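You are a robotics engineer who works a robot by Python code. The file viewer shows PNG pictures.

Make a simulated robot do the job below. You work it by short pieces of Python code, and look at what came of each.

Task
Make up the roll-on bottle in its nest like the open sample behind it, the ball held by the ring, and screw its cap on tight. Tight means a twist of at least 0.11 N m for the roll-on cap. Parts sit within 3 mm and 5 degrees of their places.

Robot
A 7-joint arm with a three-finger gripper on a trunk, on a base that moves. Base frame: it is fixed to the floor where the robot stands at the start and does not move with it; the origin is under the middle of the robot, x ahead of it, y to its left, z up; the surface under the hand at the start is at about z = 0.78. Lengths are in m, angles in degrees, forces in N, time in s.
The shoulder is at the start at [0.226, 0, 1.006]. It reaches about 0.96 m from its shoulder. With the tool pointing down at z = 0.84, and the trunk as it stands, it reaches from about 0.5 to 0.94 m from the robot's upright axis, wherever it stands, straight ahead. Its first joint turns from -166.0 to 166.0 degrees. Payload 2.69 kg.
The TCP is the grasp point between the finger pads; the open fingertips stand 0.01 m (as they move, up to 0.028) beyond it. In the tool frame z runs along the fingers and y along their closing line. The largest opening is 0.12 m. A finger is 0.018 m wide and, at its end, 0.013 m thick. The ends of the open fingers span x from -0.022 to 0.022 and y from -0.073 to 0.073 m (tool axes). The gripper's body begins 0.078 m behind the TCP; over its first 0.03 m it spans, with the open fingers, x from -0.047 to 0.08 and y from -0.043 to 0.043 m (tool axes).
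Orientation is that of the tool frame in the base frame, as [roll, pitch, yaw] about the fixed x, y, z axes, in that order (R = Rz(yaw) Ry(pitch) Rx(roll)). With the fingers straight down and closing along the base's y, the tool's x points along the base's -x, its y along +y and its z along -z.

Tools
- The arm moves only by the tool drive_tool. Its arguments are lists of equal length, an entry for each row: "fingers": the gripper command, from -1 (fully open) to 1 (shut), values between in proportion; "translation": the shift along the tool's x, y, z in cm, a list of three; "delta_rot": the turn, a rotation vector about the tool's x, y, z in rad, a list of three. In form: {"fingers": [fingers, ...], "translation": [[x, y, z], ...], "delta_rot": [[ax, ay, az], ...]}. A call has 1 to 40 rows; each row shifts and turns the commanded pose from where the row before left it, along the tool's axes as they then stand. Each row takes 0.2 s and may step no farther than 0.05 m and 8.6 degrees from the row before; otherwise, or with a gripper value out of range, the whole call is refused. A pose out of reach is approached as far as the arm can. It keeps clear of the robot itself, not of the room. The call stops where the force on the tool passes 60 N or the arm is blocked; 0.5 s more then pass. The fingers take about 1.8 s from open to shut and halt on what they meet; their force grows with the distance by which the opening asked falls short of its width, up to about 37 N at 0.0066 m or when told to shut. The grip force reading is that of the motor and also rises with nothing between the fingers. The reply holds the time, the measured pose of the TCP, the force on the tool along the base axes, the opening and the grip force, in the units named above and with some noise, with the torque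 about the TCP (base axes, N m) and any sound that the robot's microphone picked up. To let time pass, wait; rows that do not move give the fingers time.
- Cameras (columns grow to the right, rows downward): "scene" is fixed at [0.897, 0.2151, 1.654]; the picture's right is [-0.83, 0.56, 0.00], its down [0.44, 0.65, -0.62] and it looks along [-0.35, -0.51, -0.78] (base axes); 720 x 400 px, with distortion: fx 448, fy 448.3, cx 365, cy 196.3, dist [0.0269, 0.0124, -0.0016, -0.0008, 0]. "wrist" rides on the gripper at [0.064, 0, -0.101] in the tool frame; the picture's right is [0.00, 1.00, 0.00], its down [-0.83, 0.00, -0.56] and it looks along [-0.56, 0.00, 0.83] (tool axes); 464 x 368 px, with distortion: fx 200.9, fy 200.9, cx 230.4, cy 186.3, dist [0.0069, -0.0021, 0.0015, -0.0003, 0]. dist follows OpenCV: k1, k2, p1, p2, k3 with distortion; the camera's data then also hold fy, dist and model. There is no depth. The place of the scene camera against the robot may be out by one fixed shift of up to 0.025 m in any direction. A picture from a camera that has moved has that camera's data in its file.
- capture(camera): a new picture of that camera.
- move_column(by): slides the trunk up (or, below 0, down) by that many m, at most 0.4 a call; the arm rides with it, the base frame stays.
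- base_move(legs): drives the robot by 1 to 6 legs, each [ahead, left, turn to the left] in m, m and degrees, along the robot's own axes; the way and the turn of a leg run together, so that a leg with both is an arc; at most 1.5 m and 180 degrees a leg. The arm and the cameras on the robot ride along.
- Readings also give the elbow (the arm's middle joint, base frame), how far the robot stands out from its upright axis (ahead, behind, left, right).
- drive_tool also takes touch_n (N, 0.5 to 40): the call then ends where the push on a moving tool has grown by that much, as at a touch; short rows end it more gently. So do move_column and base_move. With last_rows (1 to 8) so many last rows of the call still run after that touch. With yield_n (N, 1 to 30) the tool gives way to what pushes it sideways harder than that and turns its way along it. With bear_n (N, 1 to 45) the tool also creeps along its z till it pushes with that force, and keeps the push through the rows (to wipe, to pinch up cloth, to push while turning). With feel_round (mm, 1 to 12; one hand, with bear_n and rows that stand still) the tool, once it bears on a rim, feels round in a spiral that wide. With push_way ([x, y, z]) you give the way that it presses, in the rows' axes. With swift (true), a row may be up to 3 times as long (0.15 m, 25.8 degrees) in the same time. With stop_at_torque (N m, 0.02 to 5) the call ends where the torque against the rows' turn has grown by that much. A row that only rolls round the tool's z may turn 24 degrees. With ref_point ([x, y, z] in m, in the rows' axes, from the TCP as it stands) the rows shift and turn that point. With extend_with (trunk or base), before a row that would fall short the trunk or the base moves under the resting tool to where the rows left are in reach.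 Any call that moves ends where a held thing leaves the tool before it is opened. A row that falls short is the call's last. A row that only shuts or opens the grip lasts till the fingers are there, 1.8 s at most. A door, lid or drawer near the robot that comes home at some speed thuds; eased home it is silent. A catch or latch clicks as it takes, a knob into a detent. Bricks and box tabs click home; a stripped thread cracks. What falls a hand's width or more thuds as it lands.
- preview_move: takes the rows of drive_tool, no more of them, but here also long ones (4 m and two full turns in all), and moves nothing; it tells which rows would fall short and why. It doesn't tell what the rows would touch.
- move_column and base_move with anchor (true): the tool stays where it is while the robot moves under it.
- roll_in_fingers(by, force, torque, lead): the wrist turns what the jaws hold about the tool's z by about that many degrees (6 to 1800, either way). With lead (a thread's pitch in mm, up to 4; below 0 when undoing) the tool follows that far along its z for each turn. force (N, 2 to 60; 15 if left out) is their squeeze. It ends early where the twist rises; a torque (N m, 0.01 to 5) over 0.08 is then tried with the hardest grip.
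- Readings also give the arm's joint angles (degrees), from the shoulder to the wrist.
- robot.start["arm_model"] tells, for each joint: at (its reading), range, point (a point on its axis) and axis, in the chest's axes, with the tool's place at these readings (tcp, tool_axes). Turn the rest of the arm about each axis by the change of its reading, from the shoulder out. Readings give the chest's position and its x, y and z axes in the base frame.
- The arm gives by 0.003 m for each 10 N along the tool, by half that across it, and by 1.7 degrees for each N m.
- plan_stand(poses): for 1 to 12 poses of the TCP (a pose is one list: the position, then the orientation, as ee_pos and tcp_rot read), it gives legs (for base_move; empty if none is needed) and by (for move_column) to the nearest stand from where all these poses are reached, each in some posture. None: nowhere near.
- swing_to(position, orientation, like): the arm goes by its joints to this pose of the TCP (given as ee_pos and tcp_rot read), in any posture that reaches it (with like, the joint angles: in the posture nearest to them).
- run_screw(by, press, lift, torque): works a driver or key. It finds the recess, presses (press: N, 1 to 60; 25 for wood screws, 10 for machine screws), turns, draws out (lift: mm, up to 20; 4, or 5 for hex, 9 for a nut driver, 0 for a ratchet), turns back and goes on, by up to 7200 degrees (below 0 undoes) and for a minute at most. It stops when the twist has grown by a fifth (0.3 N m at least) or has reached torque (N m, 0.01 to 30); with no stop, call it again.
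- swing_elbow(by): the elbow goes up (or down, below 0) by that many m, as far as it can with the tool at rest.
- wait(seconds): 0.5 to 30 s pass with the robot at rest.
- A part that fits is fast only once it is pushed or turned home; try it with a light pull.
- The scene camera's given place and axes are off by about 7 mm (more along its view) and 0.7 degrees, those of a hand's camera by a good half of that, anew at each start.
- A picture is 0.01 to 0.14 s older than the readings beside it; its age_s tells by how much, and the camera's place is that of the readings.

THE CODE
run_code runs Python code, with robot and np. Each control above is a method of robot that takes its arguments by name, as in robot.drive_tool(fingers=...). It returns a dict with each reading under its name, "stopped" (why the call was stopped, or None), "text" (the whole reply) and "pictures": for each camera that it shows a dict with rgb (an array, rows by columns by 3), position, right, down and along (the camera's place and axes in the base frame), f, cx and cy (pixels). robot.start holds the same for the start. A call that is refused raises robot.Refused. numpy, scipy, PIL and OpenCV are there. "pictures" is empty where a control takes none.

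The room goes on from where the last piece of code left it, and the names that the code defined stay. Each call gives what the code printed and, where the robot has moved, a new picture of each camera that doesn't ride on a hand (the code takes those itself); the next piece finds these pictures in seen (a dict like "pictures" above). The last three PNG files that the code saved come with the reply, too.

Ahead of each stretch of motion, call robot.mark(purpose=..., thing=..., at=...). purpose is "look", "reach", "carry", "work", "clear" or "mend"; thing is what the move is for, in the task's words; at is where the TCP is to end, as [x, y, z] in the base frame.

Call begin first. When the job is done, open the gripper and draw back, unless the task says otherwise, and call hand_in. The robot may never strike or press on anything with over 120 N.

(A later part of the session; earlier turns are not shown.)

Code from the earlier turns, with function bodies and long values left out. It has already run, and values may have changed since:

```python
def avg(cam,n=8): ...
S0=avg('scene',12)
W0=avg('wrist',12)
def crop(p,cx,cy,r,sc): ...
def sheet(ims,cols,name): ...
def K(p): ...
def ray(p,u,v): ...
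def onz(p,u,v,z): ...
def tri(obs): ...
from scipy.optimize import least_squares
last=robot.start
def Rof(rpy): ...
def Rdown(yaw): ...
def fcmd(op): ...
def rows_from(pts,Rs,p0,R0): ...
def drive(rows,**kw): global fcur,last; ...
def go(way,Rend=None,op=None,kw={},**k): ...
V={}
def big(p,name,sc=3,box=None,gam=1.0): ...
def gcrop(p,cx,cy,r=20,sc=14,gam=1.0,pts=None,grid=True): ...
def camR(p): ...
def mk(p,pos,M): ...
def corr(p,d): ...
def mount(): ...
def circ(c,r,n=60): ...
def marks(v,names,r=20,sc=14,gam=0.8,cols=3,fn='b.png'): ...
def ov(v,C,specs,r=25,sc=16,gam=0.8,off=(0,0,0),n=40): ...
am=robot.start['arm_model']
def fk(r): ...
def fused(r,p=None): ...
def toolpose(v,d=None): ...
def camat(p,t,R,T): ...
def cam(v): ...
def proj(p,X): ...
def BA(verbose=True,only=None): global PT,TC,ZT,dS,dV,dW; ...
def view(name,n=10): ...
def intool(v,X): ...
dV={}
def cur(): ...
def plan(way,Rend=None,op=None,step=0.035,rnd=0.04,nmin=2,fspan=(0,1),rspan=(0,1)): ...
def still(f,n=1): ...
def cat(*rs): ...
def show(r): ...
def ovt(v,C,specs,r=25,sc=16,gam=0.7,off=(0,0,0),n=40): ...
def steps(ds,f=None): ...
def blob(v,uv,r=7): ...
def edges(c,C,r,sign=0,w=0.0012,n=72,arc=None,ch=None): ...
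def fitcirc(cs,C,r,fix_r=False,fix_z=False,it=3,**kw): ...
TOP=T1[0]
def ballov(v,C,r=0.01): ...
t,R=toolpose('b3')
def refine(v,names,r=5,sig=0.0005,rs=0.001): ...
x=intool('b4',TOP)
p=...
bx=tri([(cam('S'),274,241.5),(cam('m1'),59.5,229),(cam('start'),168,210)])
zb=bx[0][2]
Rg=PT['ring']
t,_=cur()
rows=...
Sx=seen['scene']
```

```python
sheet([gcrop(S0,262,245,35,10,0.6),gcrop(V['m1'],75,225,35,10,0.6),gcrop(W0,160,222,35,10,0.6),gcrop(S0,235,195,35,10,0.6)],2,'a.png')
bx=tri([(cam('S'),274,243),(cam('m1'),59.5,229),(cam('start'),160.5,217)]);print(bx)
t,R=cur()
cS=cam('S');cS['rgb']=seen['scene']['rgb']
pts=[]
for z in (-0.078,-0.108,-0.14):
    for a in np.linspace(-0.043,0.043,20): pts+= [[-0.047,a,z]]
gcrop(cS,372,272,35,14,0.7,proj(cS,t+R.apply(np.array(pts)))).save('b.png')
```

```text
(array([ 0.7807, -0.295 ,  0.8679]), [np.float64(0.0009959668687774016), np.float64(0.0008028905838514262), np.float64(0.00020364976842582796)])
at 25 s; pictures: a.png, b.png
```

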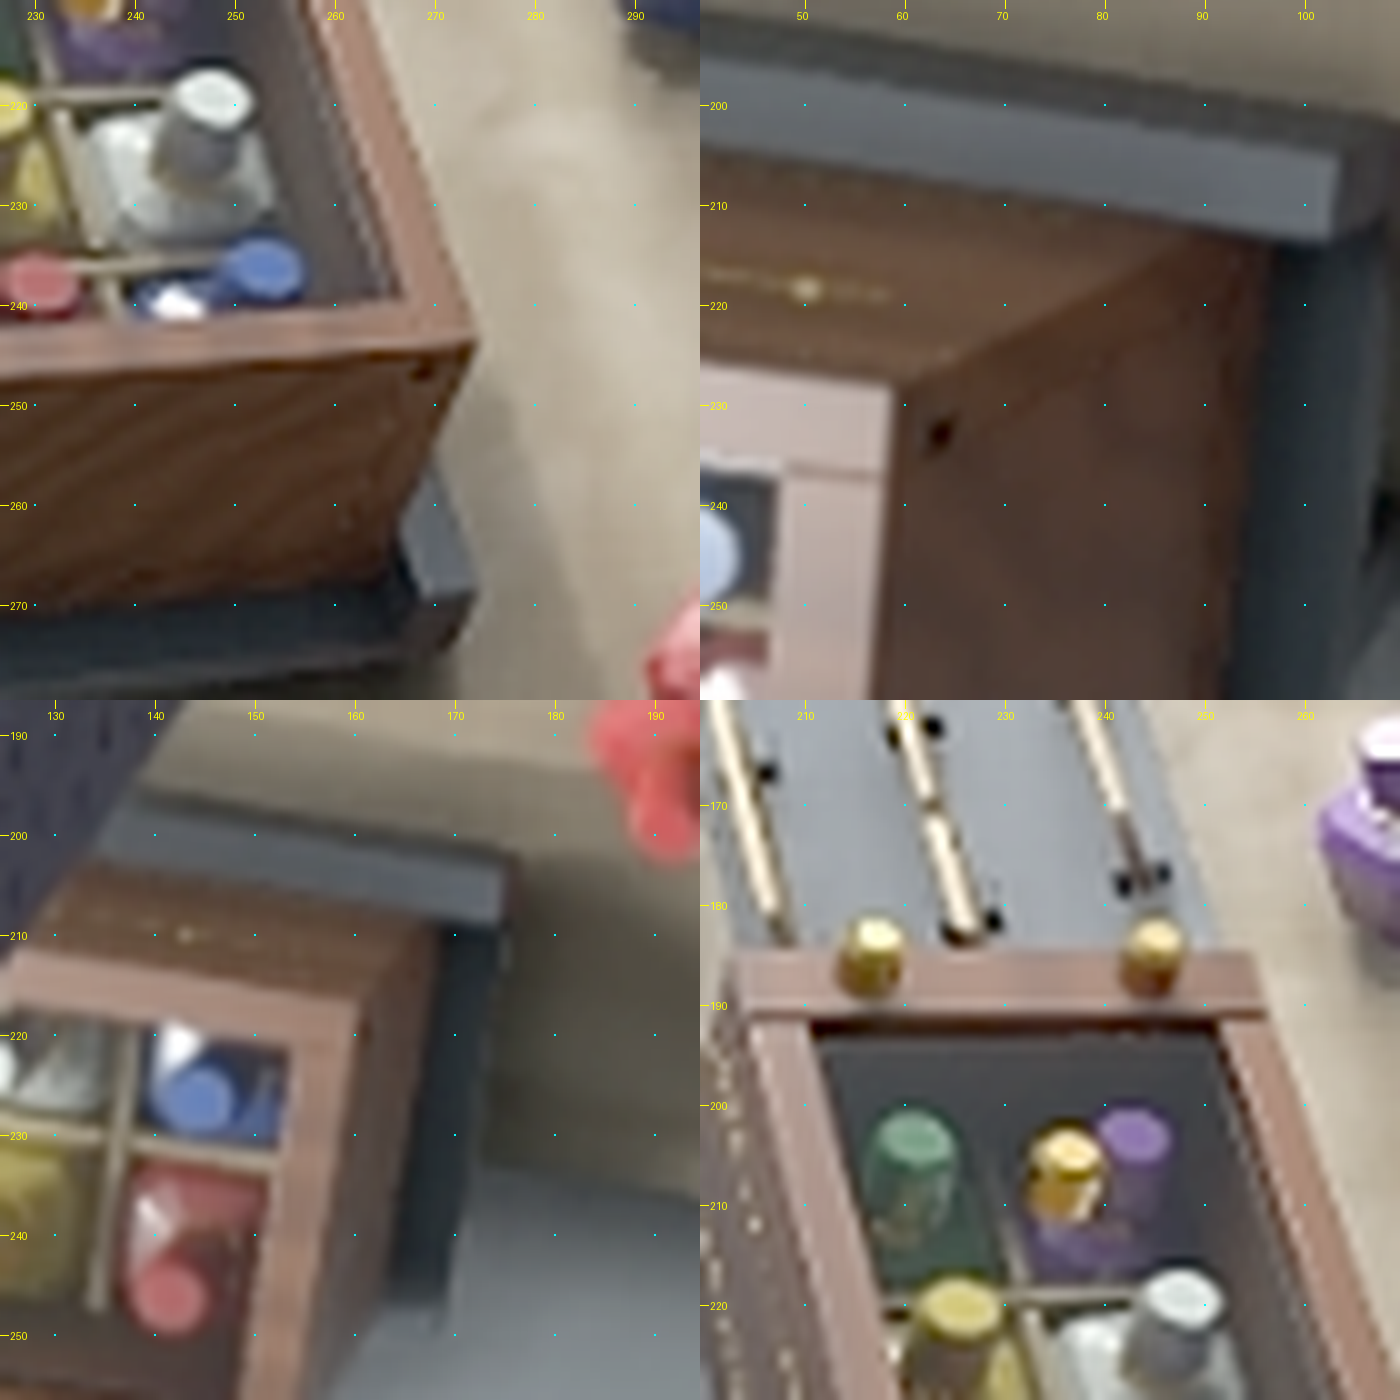

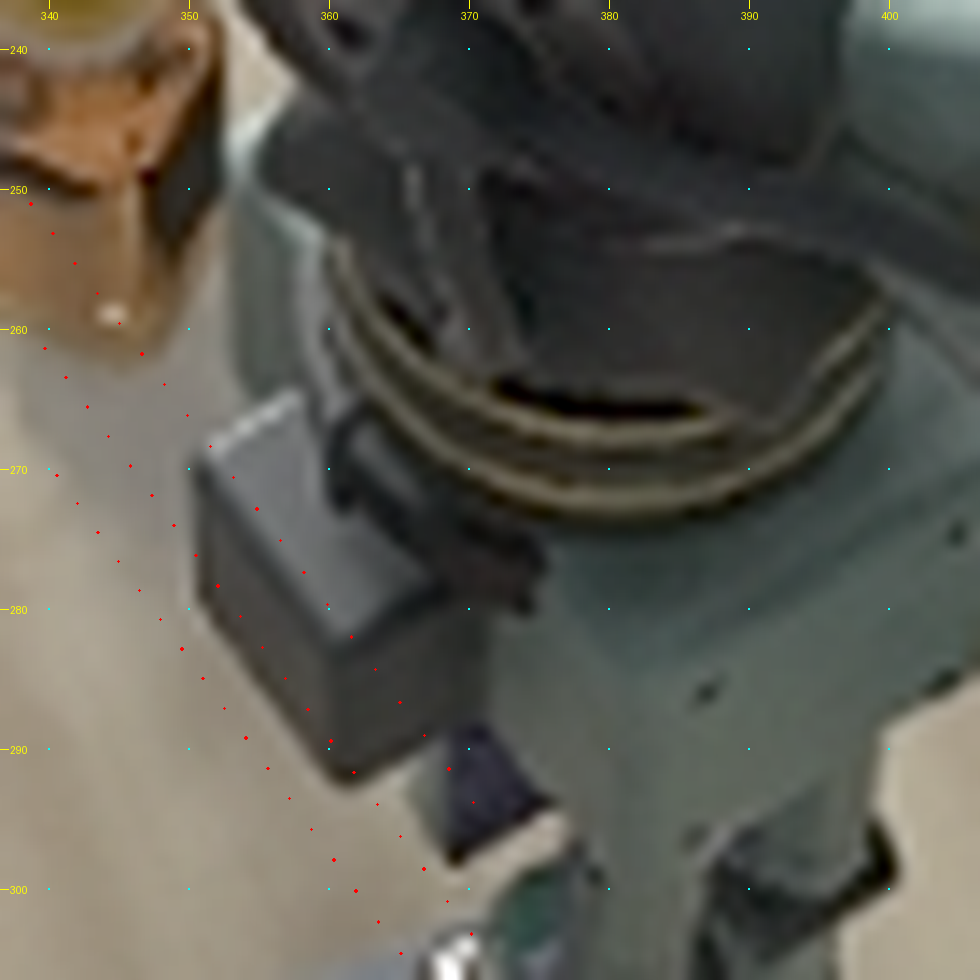

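```python
Rg=np.array([0.7165,-0.2997,0.7901])
robot.mark(purpose='reach',thing='ring',at=[Rg[0],Rg[1],0.8095])
t,_=cur()
go([[t[0],t[1],0.938],[0.711,-0.18,0.938],[Rg[0],Rg[1]-0.0004,0.93],[Rg[0],Rg[1]-0.0004,0.832]],Rdown(180),0.041,step=0.04,rnd=0.04,fspan=(0.2,0.8))
p=view('r1');t,R=toolpose('r1');print(t,R.as_euler('xyz',degrees=True),intool('r1',Rg))
big(p,'a.png',3,None,0.8)
sheet([ov('r1',Rg,[(0,0.0083),(-0.003,0.0135),(-0.0105,0.0135)],off=(0,0,-0.004)),ov('r1',Rg,[],off=(0,0,-0.004))],2,'b.png')
print(fitcirc([cam('r1')],Rg,0.00827,sign=1,w=0.002,fix_z=True))
```

```text
time_s: 28.1 | ee_pos: [0.7169, -0.3008, 0.8307] | tcp_rot: [179.9, 0.3, 179.8] | wrist_force: [0.2, 0.8, -0.7] | torque: [-0.06, 0.02, 0.02] | opening: 0.0404 | grip_force: 0.0 | joint angles: [-11.3, 99.2, 91.2, 85.1, 81.0, 89.6, 106.5] | joints allow a turn about the tool's z of: [60.0, -290.0]
[ 0.7172 -0.3009  0.8306] [179.9367   0.2549 179.7884] [0.0009 0.0011 0.0405]
(array([ 0.7169, -0.2994,  0.7901]), np.float64(0.00831794699603256), np.float64(0.09822404666410232), 72)
at 28 s; pictures: scene, a.png, b.png
```

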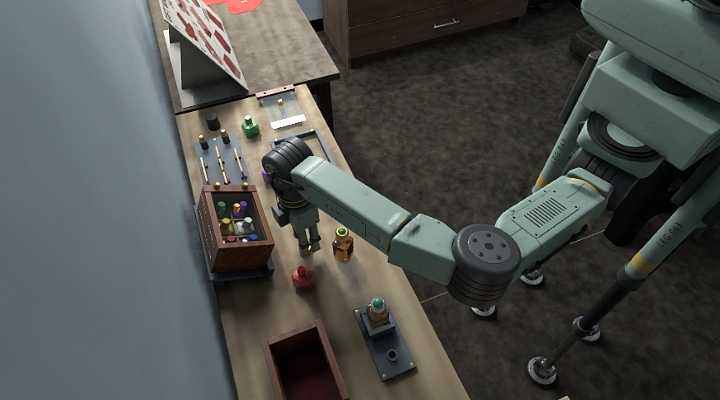

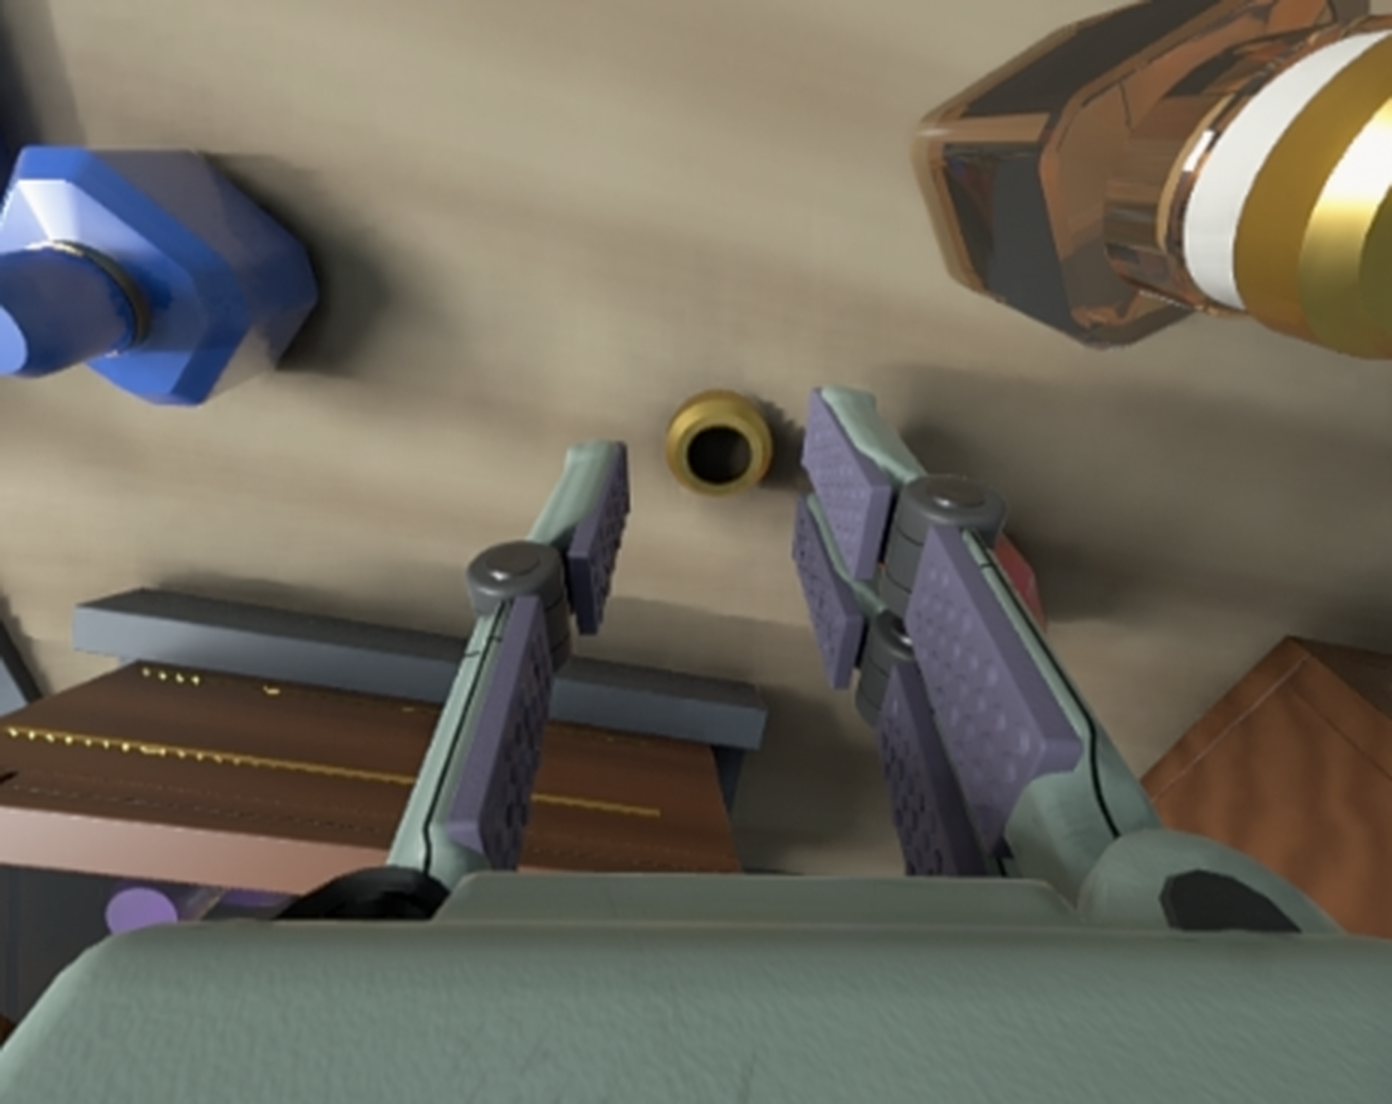

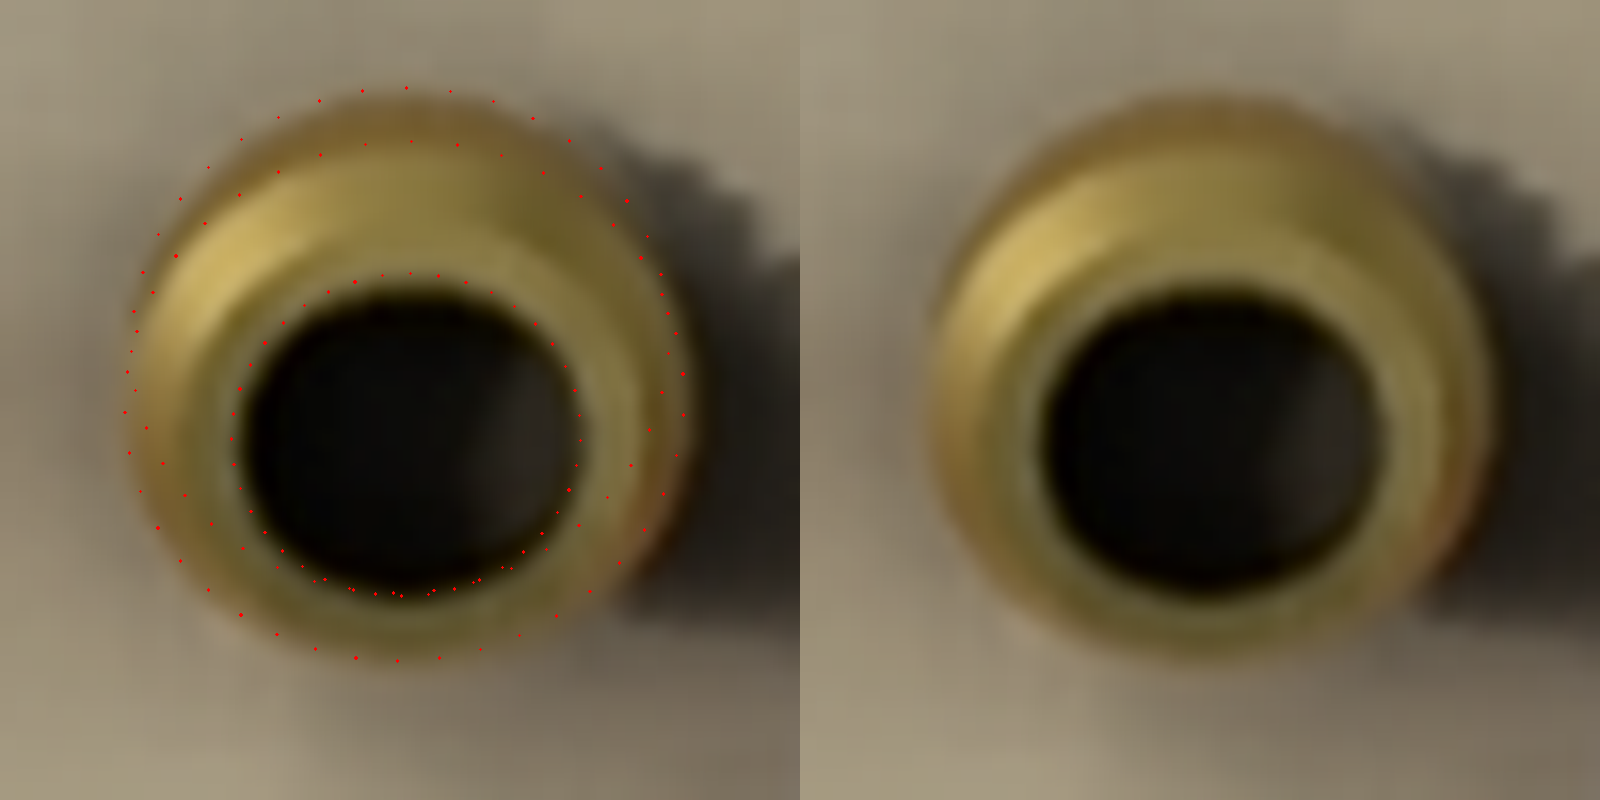

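```python
Rg=np.array([0.7169,-0.2994,0.7901])
r=drive(plan([[Rg[0],Rg[1]-0.0004,0.8093]],Rdown(180),0.036,step=0.008),touch_n=4)
if r['stopped']: drive(steps([[0,0,-0.8]]))
drive(still(1))
p=view('r2');t,R=toolpose('r2');print(t,R.as_euler('xyz',degrees=True),intool('r2',Rg))
def tcam(v):
    c=dict(TC);c['rgb']=V[v]['rgb'];return c
Rt=fitcirc([tcam('r2')],intool('r2',Rg),0.0083,sign=1,w=0.002,fix_z=True);print(Rt)
sheet([ovt('r2',Rt[0],[(0,0.0083),(0.003,0.0137),(0.0105,0.0137)],off=(0,0,0.004),r=30)],1,'b.png')
```

```text
time_s: 29.4 | ee_pos: [0.7168, -0.299, 0.8099] | tcp_rot: [179.9, 0.3, -179.7] | wrist_force: [-0.5, 0.0, 1.3] | torque: [0.03, -0.05, -0.04] | opening: 0.0373 | grip_force: 0.1 | joint angles: [-11.5, 97.7, 92.6, 85.8, 82.4, 88.0, 105.7] | joints allow a turn about the tool's z of: [60.0, -290.0]
time_s: 30.4 | ee_pos: [0.7169, -0.299, 0.8099] | tcp_rot: [179.7, -0.1, -179.7] | wrist_force: [0.2, 0.8, -0.7] | mean force: [0.11, 0.1, -0.13] | torque: [0.0, 0.03, 0.03] | opening: 0.0265 | grip_force: 37.2 | joint angles: [-11.2, 97.7, 92.6, 85.3, 82.1, 88.4, 106.0] | joints allow a turn about the tool's z of: [60.0, -290.0]
[ 0.7169 -0.2998  0.8098] [ 179.6728   -0.1217 -179.7703] [-0.      0.0003  0.0197]
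(array([0.0002, 0.0005, 0.0197]), np.float64(0.008360757195012053), np.float64(0.08341837531217633), 72)
at 30 s; pictures: scene, b.png
```

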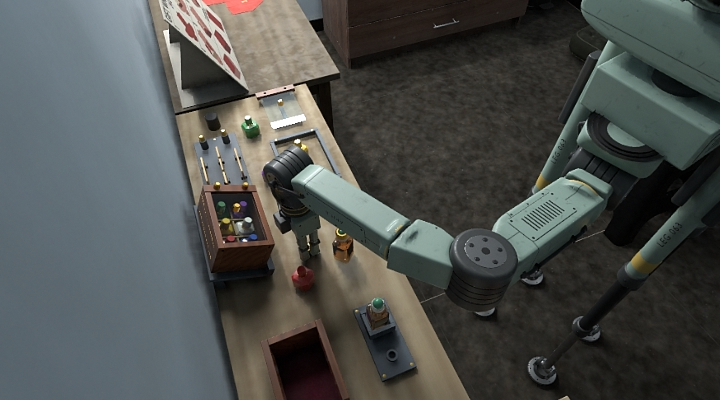

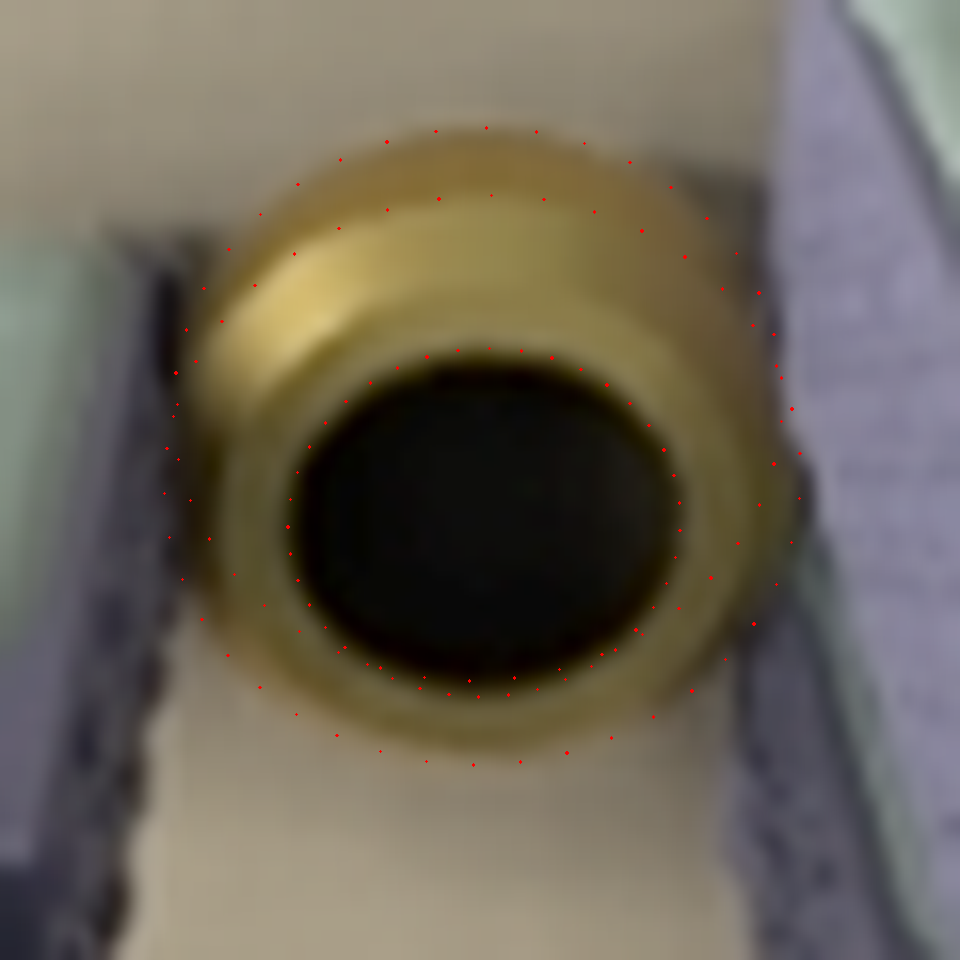

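```python
Rt0=Rt[0];t,Rring=cur()
robot.mark(purpose='carry',thing='ring onto the ball and housing',at=[TOP[0],TOP[1],0.9027])
tg=np.array([TOP[0],TOP[1],0.885])-Rring.apply([Rt0[0],Rt0[1],0.030])
go([[t[0],t[1],0.932],[0.711,-0.18,0.942],[tg[0],tg[1],0.942],tg],Rring,step=0.036,rnd=0.035)
p=view('r3');refine('r3',['ns1','ns2','ns3']);t,R=toolpose('r3');print(t,R.as_euler('xyz',degrees=True),intool('r3',TOP))
x=intool('r3',TOP)
sheet([ovt('r3',Rt0,[(0,0.0083),(0.0105,0.0137)],off=(0,0,0.01),r=30,sc=13),ovt('r3',x,[(0,0.0103),(0.012,0.0125)],off=(0,0,-0.01),r=30,sc=13)],2,'b.png')
```

```text
time_s: 34.0 | ee_pos: [0.6863, -0.0696, 0.9144] | tcp_rot: [179.8, -0.1, -179.7] | wrist_force: [0.0, 0.5, 0.3] | torque: [-0.02, -0.01, -0.04] | opening: 0.0265 | grip_force: 36.7 | joint angles: [-46.4, 102.7, 78.1, 106.5, 74.3, 97.7, 117.2] | joints allow a turn about the tool's z of: [50.0, -290.0]
refined [-0.45  0.21 -0.12  0.06  0.13 -0.16] [ 0.09 -0.16 -0.    0.07 -0.05  0.01]
[ 0.6864 -0.0697  0.9137] [ 179.7799   -0.1041 -179.7264] [ 0.0004 -0.0001  0.0386]
at 34 s; pictures: scene, b.png
```

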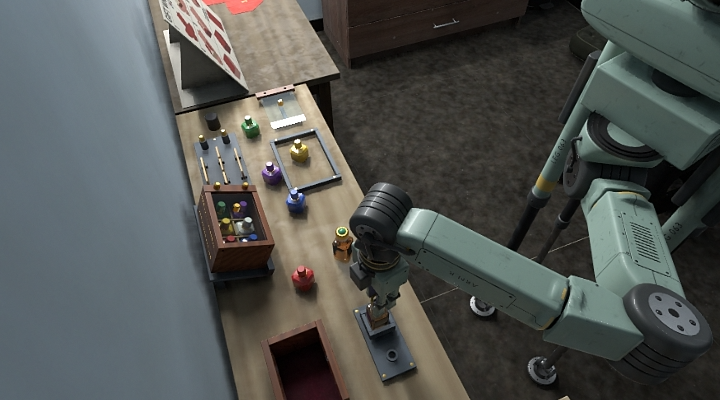

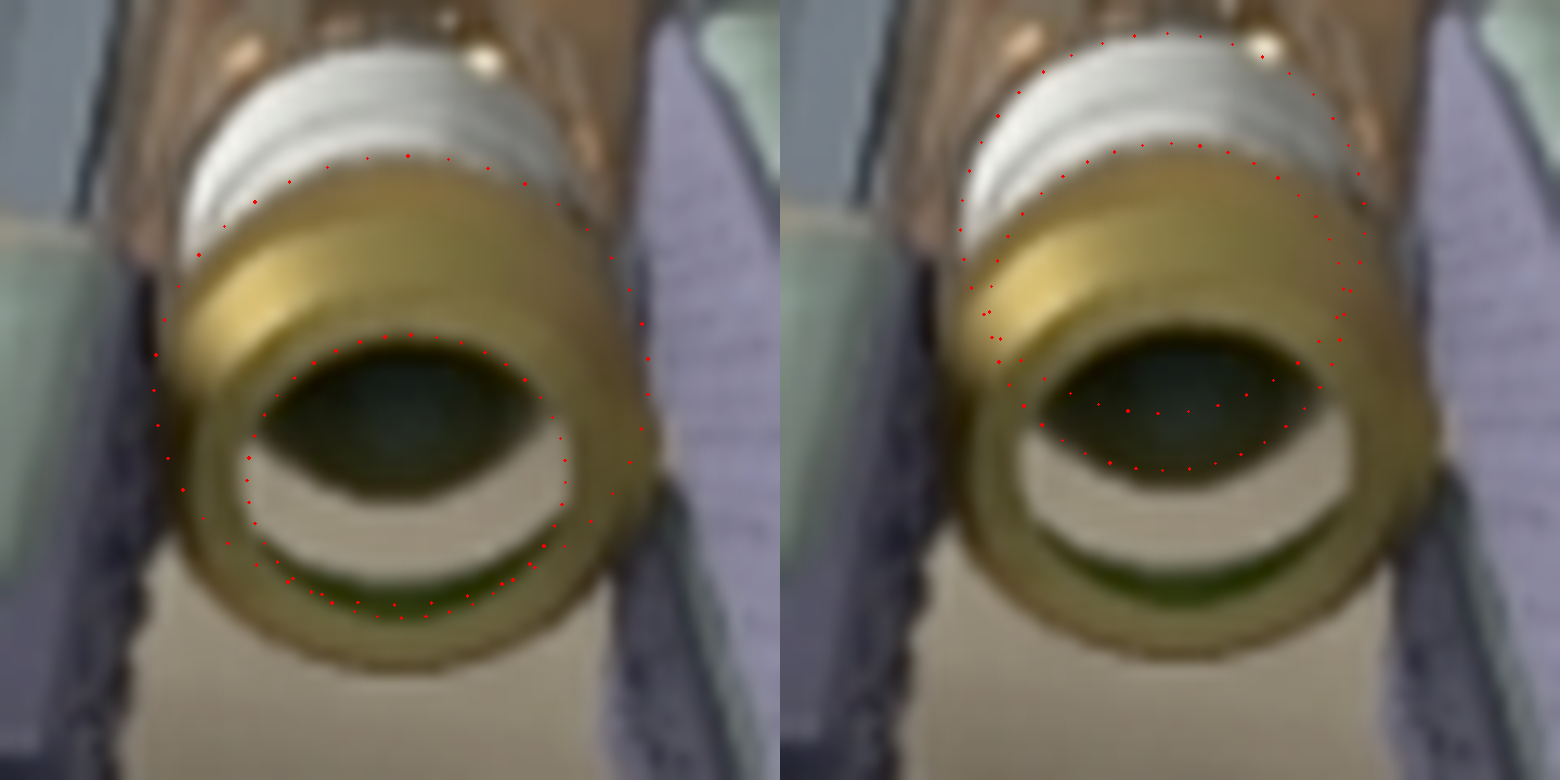

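```python
robot.mark(purpose='work',thing='press the ring onto the housing',at=[TOP[0],TOP[1],0.9027])
r=drive(steps([[0.2,-0.6,2],[0,0,2.5],[0,0,2]]+[[0,0,1.5]]*8+[[0,0,0]]*2),touch_n=20)
p=view('r4');refine('r4',['ns1','ns2','ns3']);t,R=toolpose('r4');x=intool('r4',TOP);print(t,R.as_euler('xyz',degrees=True),x)
sheet([ovt('r4',Rt0,[(0,0.0083),(0.0105,0.0137)],off=(0,0,0.01),r=30,sc=13),ovt('r4',x,[(0.012,0.0125)],off=(0,0,0),r=30,sc=13)],2,'b.png')
```

```text
time_s: 36.8 | ee_pos: [0.6857, -0.07, 0.9029] | tcp_rot: [179.9, 0.1, -179.6] | wrist_force: [0.4, 1.6, 14.7] | mean force: [-0.22, 0.58, 14.85] | torque: [0.06, 0.02, 0.0] | opening: 0.0265 | grip_force: 37.0 | joint angles: [-46.6, 102.6, 79.5, 107.3, 75.0, 96.3, 117.1] | joints allow a turn about the tool's z of: [50.0, -290.0] | heard: snap
refined [-0.13 -0.22 -0.19 -0.22 -0.   -0.24] [ 0.15 -0.19 -0.07  0.14 -0.12  0.01]
[ 0.6858 -0.0699  0.9032] [ 179.7758    0.1267 -179.7024] [-0.0001  0.0001  0.0281]
at 37 s; pictures: scene, b.png
```

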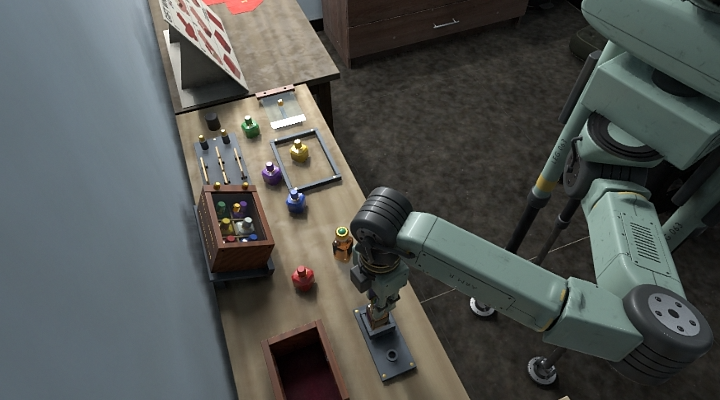

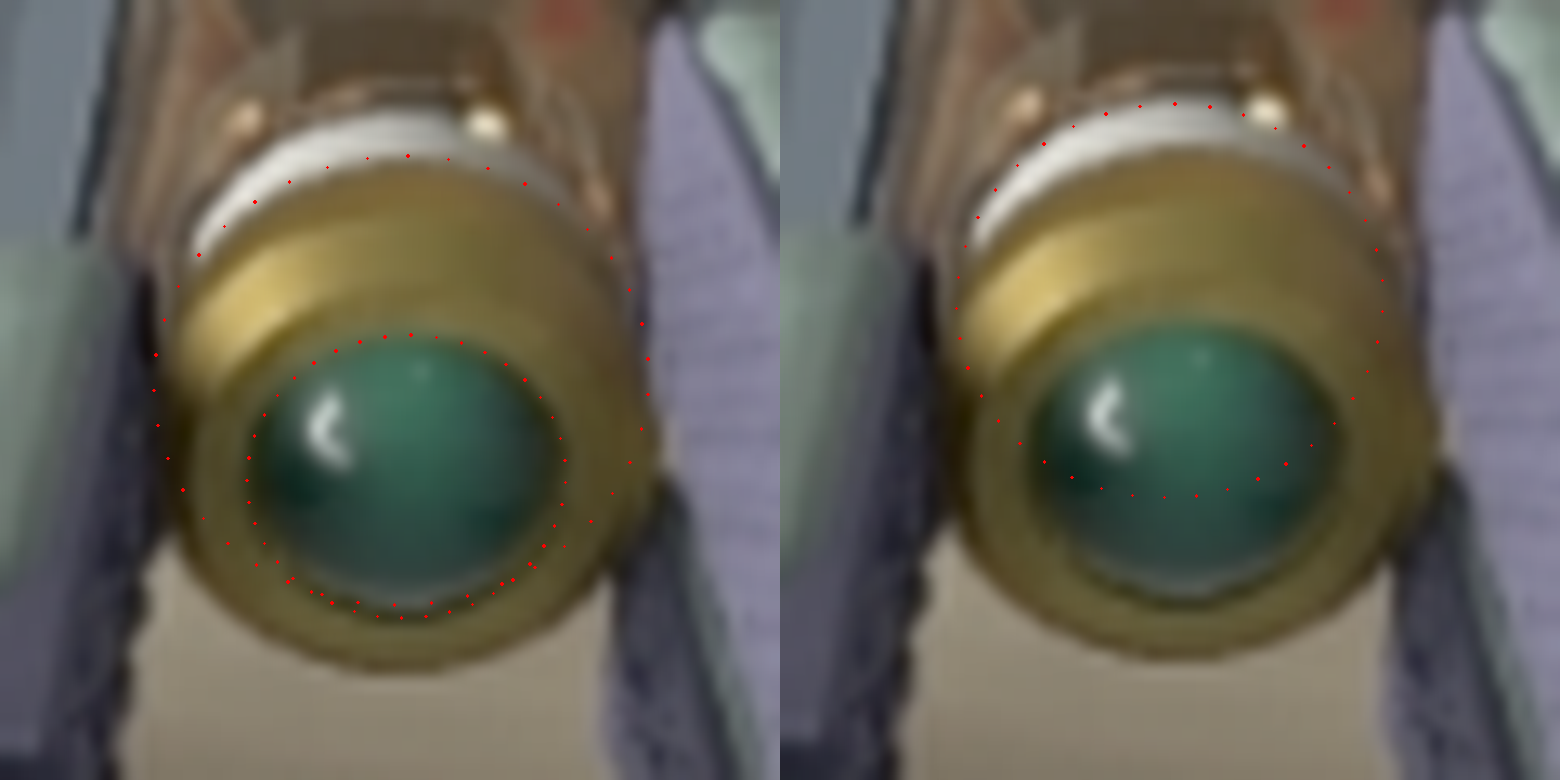

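```python
robot.mark(purpose='work',thing='light pull on the ring',at=[TOP[0],TOP[1],0.906])
r=drive(steps([[0,0,-4]]*2+[[0,0,-2.7]]+[[0,0,0]]*2))
p=view('r5');refine('r5',['ns1','ns2','ns3']);t,R=toolpose('r5');print(t)
sheet([gcrop(V['r4'],245,135,45,9,0.65),gcrop(V['r5'],245,135,45,9,0.65)],2,'b.png')
```

```text
time_s: 37.9 | ee_pos: [0.6852, -0.0688, 0.9061] | tcp_rot: [179.8, -0.1, -179.7] | wrist_force: [-0.5, -1.2, -1.9] | mean force: [-0.26, 0.52, -1.15] | torque: [0.01, 0.0, 0.04] | opening: 0.0265 | grip_force: 36.9 | joint angles: [-46.7, 102.8, 79.1, 107.0, 74.5, 96.6, 117.2] | joints allow a turn about the tool's z of: [50.0, -290.0]
refined [-0.13 -0.68 -0.3  -0.32  0.01 -0.31] [ 0.1  -0.19 -0.04  0.08 -0.16  0.03]
[ 0.6859 -0.0699  0.9063]
at 38 s; pictures: scene, b.png
```

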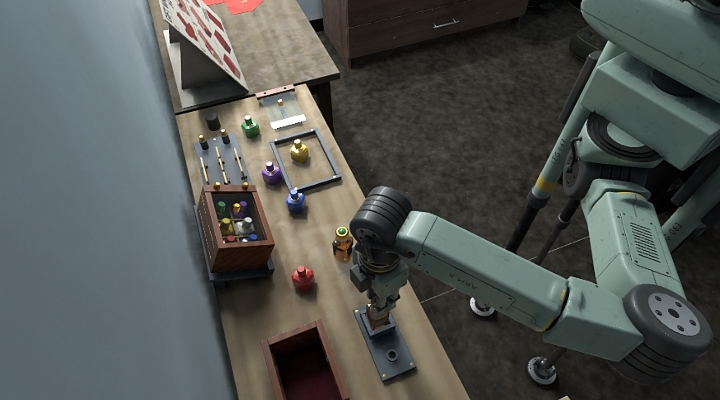

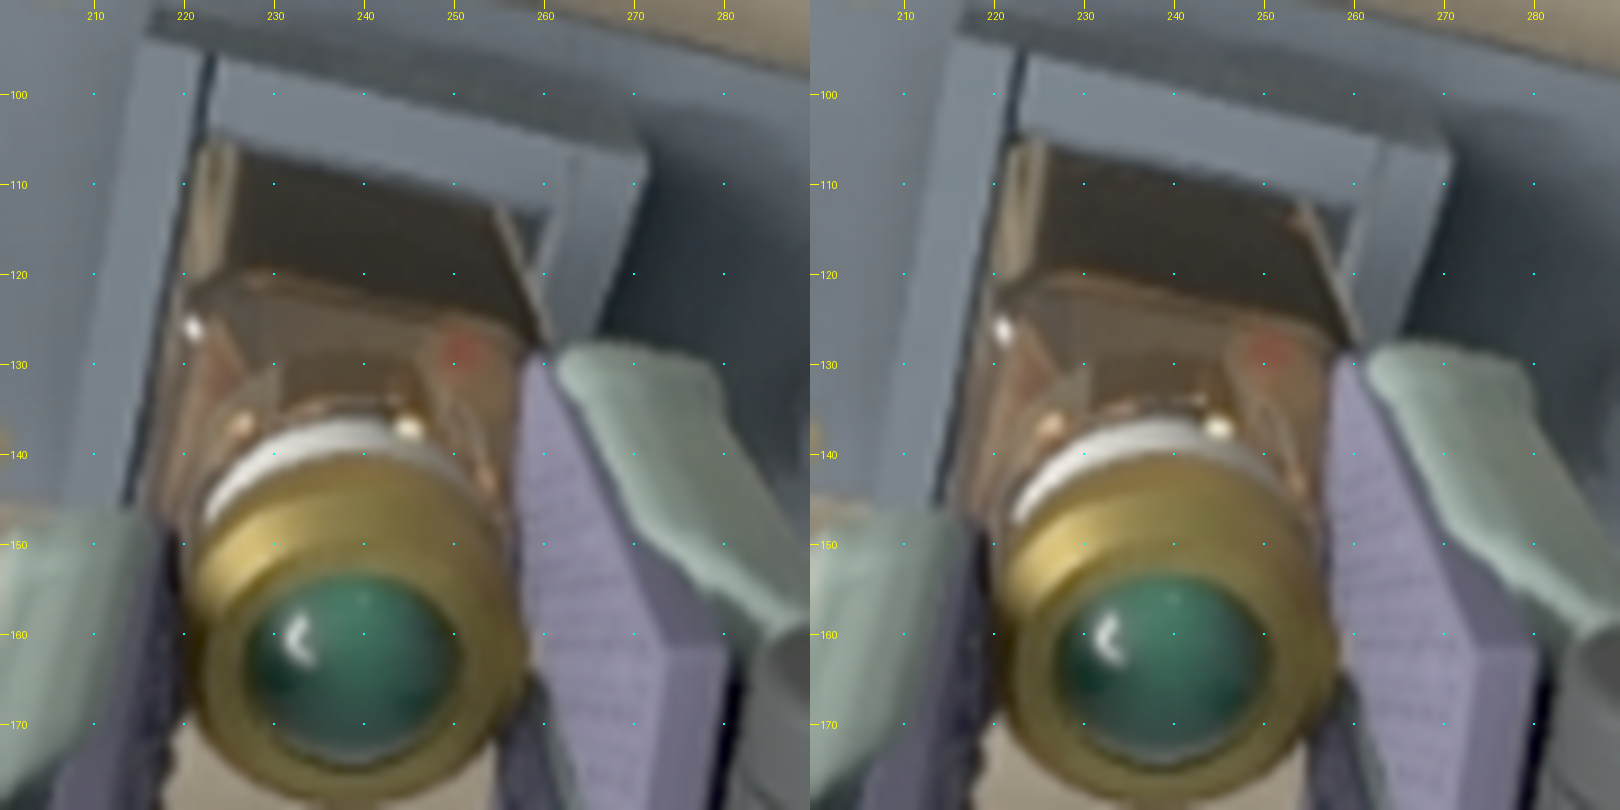

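```python
robot.mark(purpose='clear',thing='ring',at=[TOP[0],TOP[1],0.96])
drive(cat(steps([[0,0,3.0],[0,0,0]]),still(fcmd(0.04))))
p=view('r6');refine('r6',['ns1','ns2'])
t,R=cur()
go([[t[0],t[1],0.96]],Rdown(180),0.055,step=0.025)
p=view('r7');refine('r7',['ns1','ns2','ns3'],4)
sheet([gcrop(V['r6'],238,150,40,10,0.7),gcrop(V['r7'],238,120,40,10,0.7)],2,'b.png')
RT=fitcirc([cam('r6'),cam('r7')],[TOP[0],TOP[1],0.8835],0.0083,sign=1,w=0.0015,ch=[1,-0.7,0],fix_z=True);print(RT)
cS=cam('S')
cb=onz(cS,214.0,126.2,0.7797);print(cb)
for hh in (0.035,0.04,0.045): print(hh,onz(cS,210.6,116.2,0.7797+hh))
sheet([ov('S',cb,[(0,0.0175),(0.04,0.0175)],16,24,0.6,off=(0,0,0.02)),gcrop(S0,212,121,16,24,0.6)],2,'a.png')
print('green',onz(cS,247.3,117.2,0.8355),'knobs',onz(cS,222.7,130.4,0.82),onz(cS,200.6,136.3,0.82))
```

```text
time_s: 39.0 | ee_pos: [0.685, -0.0697, 0.9031] | tcp_rot: [-179.9, -0.3, -179.7] | wrist_force: [0.4, -0.2, -0.4] | mean force: [0.02, 0.01, -0.35] | torque: [0.01, 0.02, 0.03] | opening: 0.0395 | grip_force: 0.1 | joint angles: [-46.7, 102.5, 79.3, 107.1, 74.5, 96.3, 117.2] | joints allow a turn about the tool's z of: [50.0, -290.0]
refined [-0.4  -0.13  0.1  -0.08  0.11 -0.14] [ 0.09 -0.11 -0.14  0.08]
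time_s: 40.2 | ee_pos: [0.6852, -0.0699, 0.9606] | tcp_rot: [179.8, 0.0, 179.7] | wrist_force: [0.8, -1.0, -0.8] | torque: [0.03, -0.02, 0.03] | opening: 0.0544 | grip_force: 0.0 | joint angles: [-45.9, 106.5, 74.5, 103.2, 70.1, 100.8, 118.7] | joints allow a turn about the tool's z of: [50.0, -290.0]
refined [ 0.21 -0.08 -0.25 -0.14 -0.16 -0.16] [ 0.27  0.   -0.08  0.01 -0.15 -0.01]
(array([ 0.6856, -0.0693,  0.8835]), np.float64(0.008385096102080162), np.float64(0.1471444715918941), 141)
[ 0.7285 -0.785   0.7797]
0.035 [ 0.7276 -0.7862  0.8147]
0.04 [ 0.7286 -0.7802  0.8197]
0.045 [ 0.7297 -0.7742  0.8247]
green [ 0.6541 -0.7038  0.8355] knobs [ 0.7241 -0.7111  0.82  ] [ 0.7797 -0.7226  0.82  ]
at 40 s; pictures: scene, b.png, a.png
```

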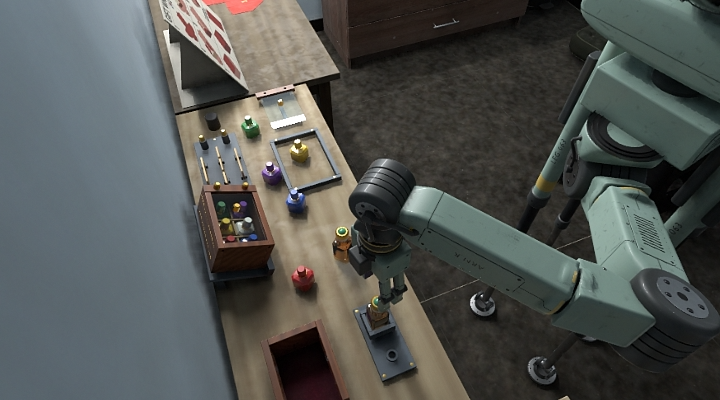

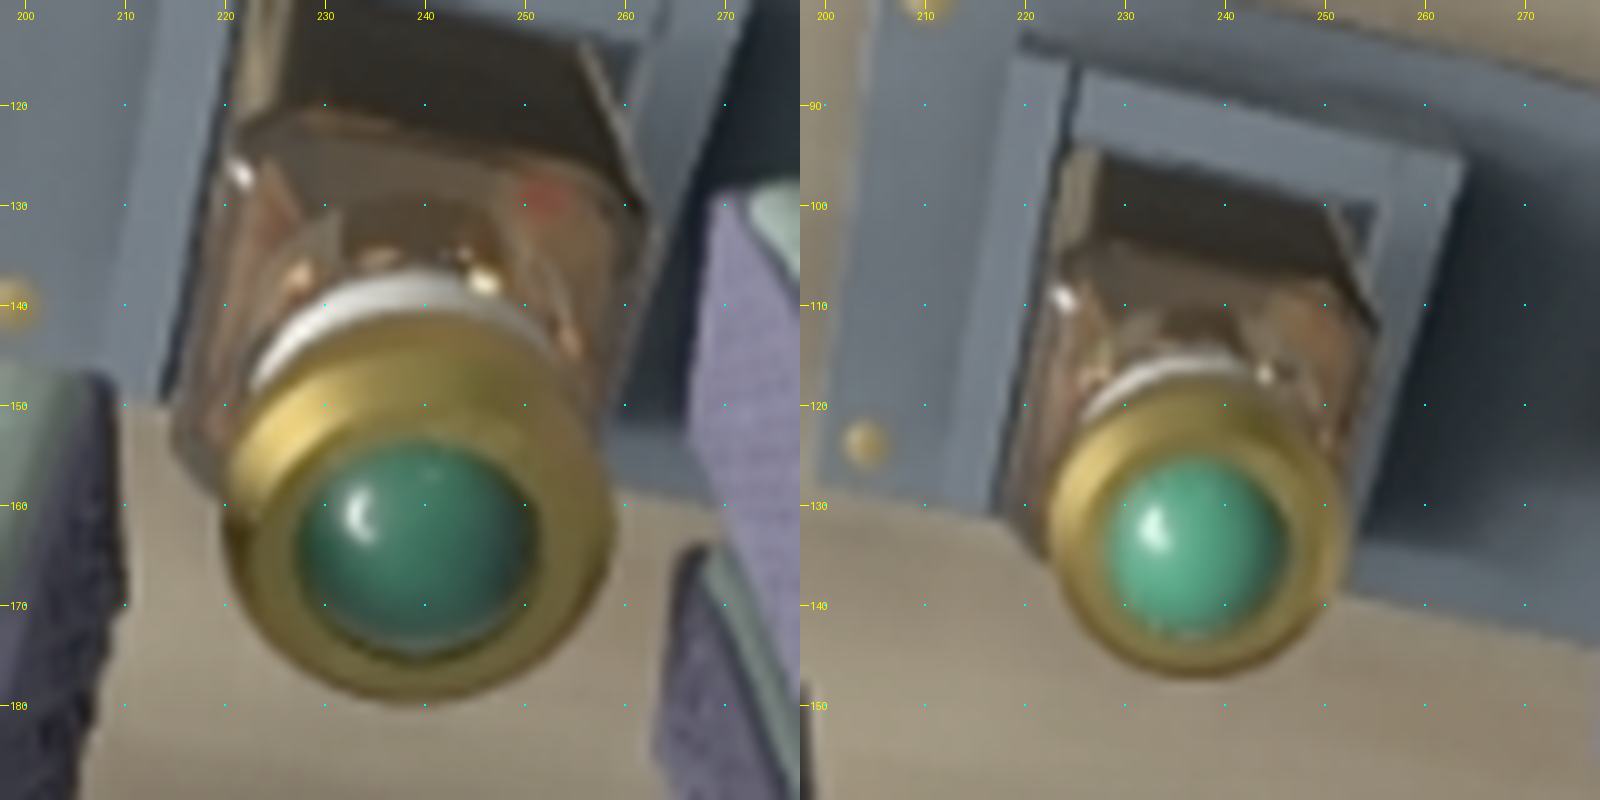

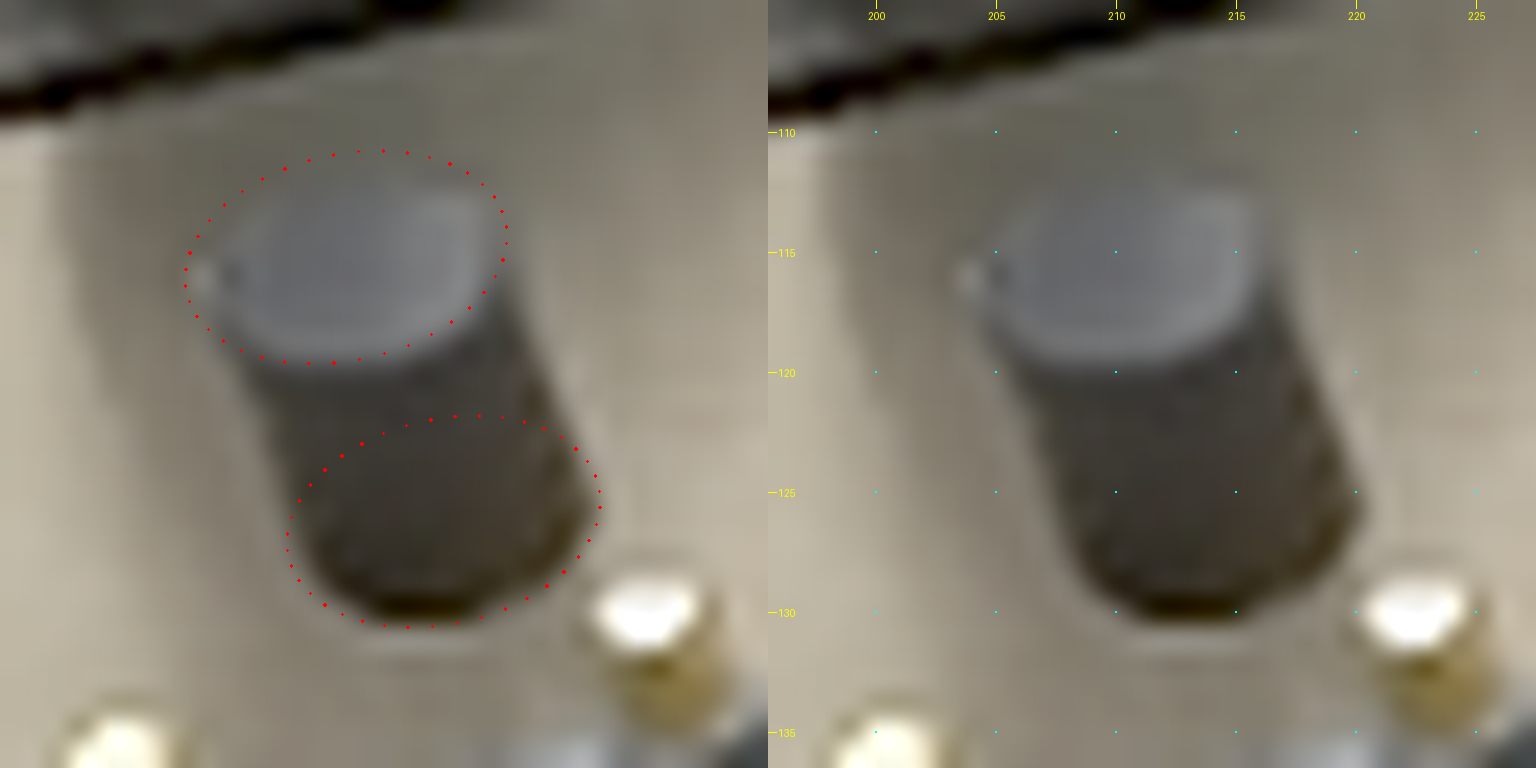

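```python
P=[[0.7285,-0.783,0.815,180,0,180],[0.7285,-0.783,0.95,180,0,180],[0.686,-0.069,0.96,180,0,180],[0.686,-0.069,0.88,180,0,180],[0.70,-0.42,0.97,180,0,180]]
for d in [(0,0),(0.05,-0.36),(0.05,-0.38),(0.03,-0.4),(0.05,-0.40),(0.05,-0.42)]:
    Q=[[p[0]-d[0],p[1]-d[1]]+p[2:] for p in P]
    print(d,robot.plan_stand(poses=Q)['text'].replace('\n',' '))
print(last['text'])
for z in (0.78,0.80): print(z,'corner',onz(cS,339,73,z),'sign',onz(cS,183,107,z),onz(cS,248,93,z))
print('box far',tri([(cS,218.5,248),(cam('m1'),53,303),(cam('start'),153,262)]))
```

```text
(0, 0) legs: [[0.225, -0.3, 0.0]] by: 0.0
(0.05, -0.36) legs: [[0.075, -0.075, 0.0]] by: 0.0
(0.05, -0.38) legs: [[0.075, 0.0, 0.0]] by: 0.0
(0.03, -0.4) legs: [[0.075, 0.0, 0.0]] by: 0.0
(0.05, -0.4) legs: [[0.075, 0.0, 0.0]] by: 0.0
(0.05, -0.42) legs: [[0.075, 0.0, 0.0]] by: 0.0
time_s: 40.2
ee_pos: [0.6852, -0.0699, 0.9606]
tcp_rot: [179.8, 0.0, 179.7]
wrist_force: [0.8, -1.0, -0.8]
torque: [0.03, -0.02, 0.03]
opening: 0.0544
grip_force: 0.0
joint angles: [-45.9, 106.5, 74.5, 103.2, 70.1, 100.8, 118.7]
elbow: [0.4896, 0.2219, 1.1196]
joints allow a turn about the tool's z of: [50.0, -290.0]
trunk travel left (down, up): [-0.583, 0.03]
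robot x, y, heading: [0.0001, -0.0, -0.2]
stands out: [0.735, 0.306, 0.306, 0.306]
chest position: [0.1262, 0.0005, 1.0062]
chest axes: [[1.0, 0.0, 0.0], [0.0, 1.0, 0.0], [0.0, 0.0, 1.0]]
0.78 corner [ 0.3179 -0.7898  0.78  ] sign [ 0.7701 -0.9079  0.78  ] [ 0.5903 -0.8609  0.78  ]
0.8 corner [ 0.3314 -0.7667  0.8   ] sign [ 0.773  -0.8821  0.8   ] [ 0.5975 -0.8361  0.8   ]
box far (array([ 0.8779, -0.3197,  0.9061]), [np.float64(0.000938629522794971), np.float64(0.0012357036611590423), np.float64(0.0015853469936693329)])
at 40 s; pictures: scene
```

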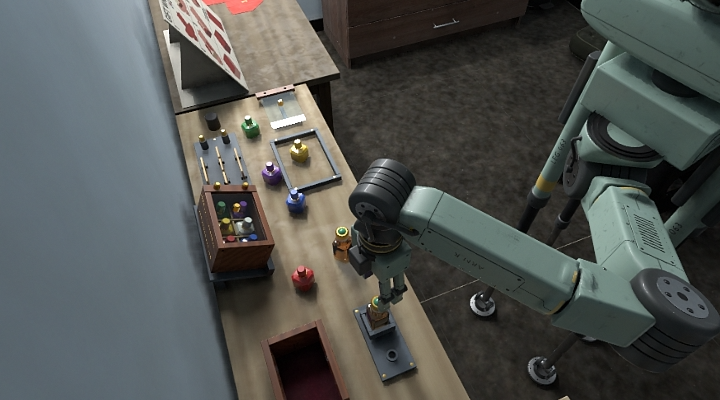

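```python
def ok(p,d,h=0):
    c,s=np.cos(np.radians(h)),np.sin(np.radians(h));x,y=p[0]-d[0],p[1]-d[1]
    r=robot.plan_stand(poses=[[c*x+s*y,-s*x+c*y,p[2],180,0,p[3]-h]])
    return int(r.get('legs')==[] and abs(r.get('by') or 0)<1e-6)
for d in [(0.0,-0.35),(0.05,-0.35),(0.05,-0.40),(0.08,-0.38),(0.1,-0.35)]:
    print(d,{n:[ok(list(q)+[y],d) for y in (90,150,168,180,200,270,0)] for n,q in [('capL',(0.7285,-0.783,0.815)),('capH',(0.7285,-0.783,0.93)),('botH',(0.686,-0.069,0.96)),('botL',(0.686,-0.069,0.88))]})
pt=np.array(am['point']);print(np.linalg.norm(pt[3]-pt[1]),np.linalg.norm(pt[5]-pt[3]),np.linalg.norm(np.array(am['tcp'])-pt[5]))
```

```text
(0.0, -0.35) {'capL': [0, 0, 0, 0, 0, 0, 0], 'capH': [0, 0, 0, 0, 0, 0, 0], 'botH': [1, 1, 1, 1, 1, 1, 1], 'botL': [1, 1, 1, 1, 1, 1, 1]}
(0.05, -0.35) {'capL': [0, 0, 0, 0, 0, 0, 0], 'capH': [0, 0, 0, 0, 0, 0, 0], 'botH': [1, 1, 1, 1, 1, 1, 1], 'botL': [1, 1, 1, 1, 1, 1, 1]}
(0.05, -0.4) {'capL': [0, 0, 0, 0, 0, 0, 0], 'capH': [0, 0, 0, 0, 0, 0, 0], 'botH': [1, 1, 1, 1, 1, 1, 1], 'botL': [1, 1, 1, 1, 1, 1, 1]}
(0.08, -0.38) {'capL': [1, 1, 1, 1, 1, 1, 1], 'capH': [0, 0, 0, 0, 0, 0, 0], 'botH': [1, 1, 1, 1, 1, 1, 1], 'botL': [1, 1, 1, 1, 1, 1, 1]}
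(0.1, -0.35) {'capL': [0, 0, 0, 0, 0, 0, 0], 'capH': [0, 0, 0, 0, 0, 0, 0], 'botH': [1, 1, 1, 1, 1, 1, 1], 'botL': [1, 1, 1, 1, 1, 1, 1]}
0.361776132435516 0.36171470802277306 0.23540002124044085
at 40 s; pictures: scene
```

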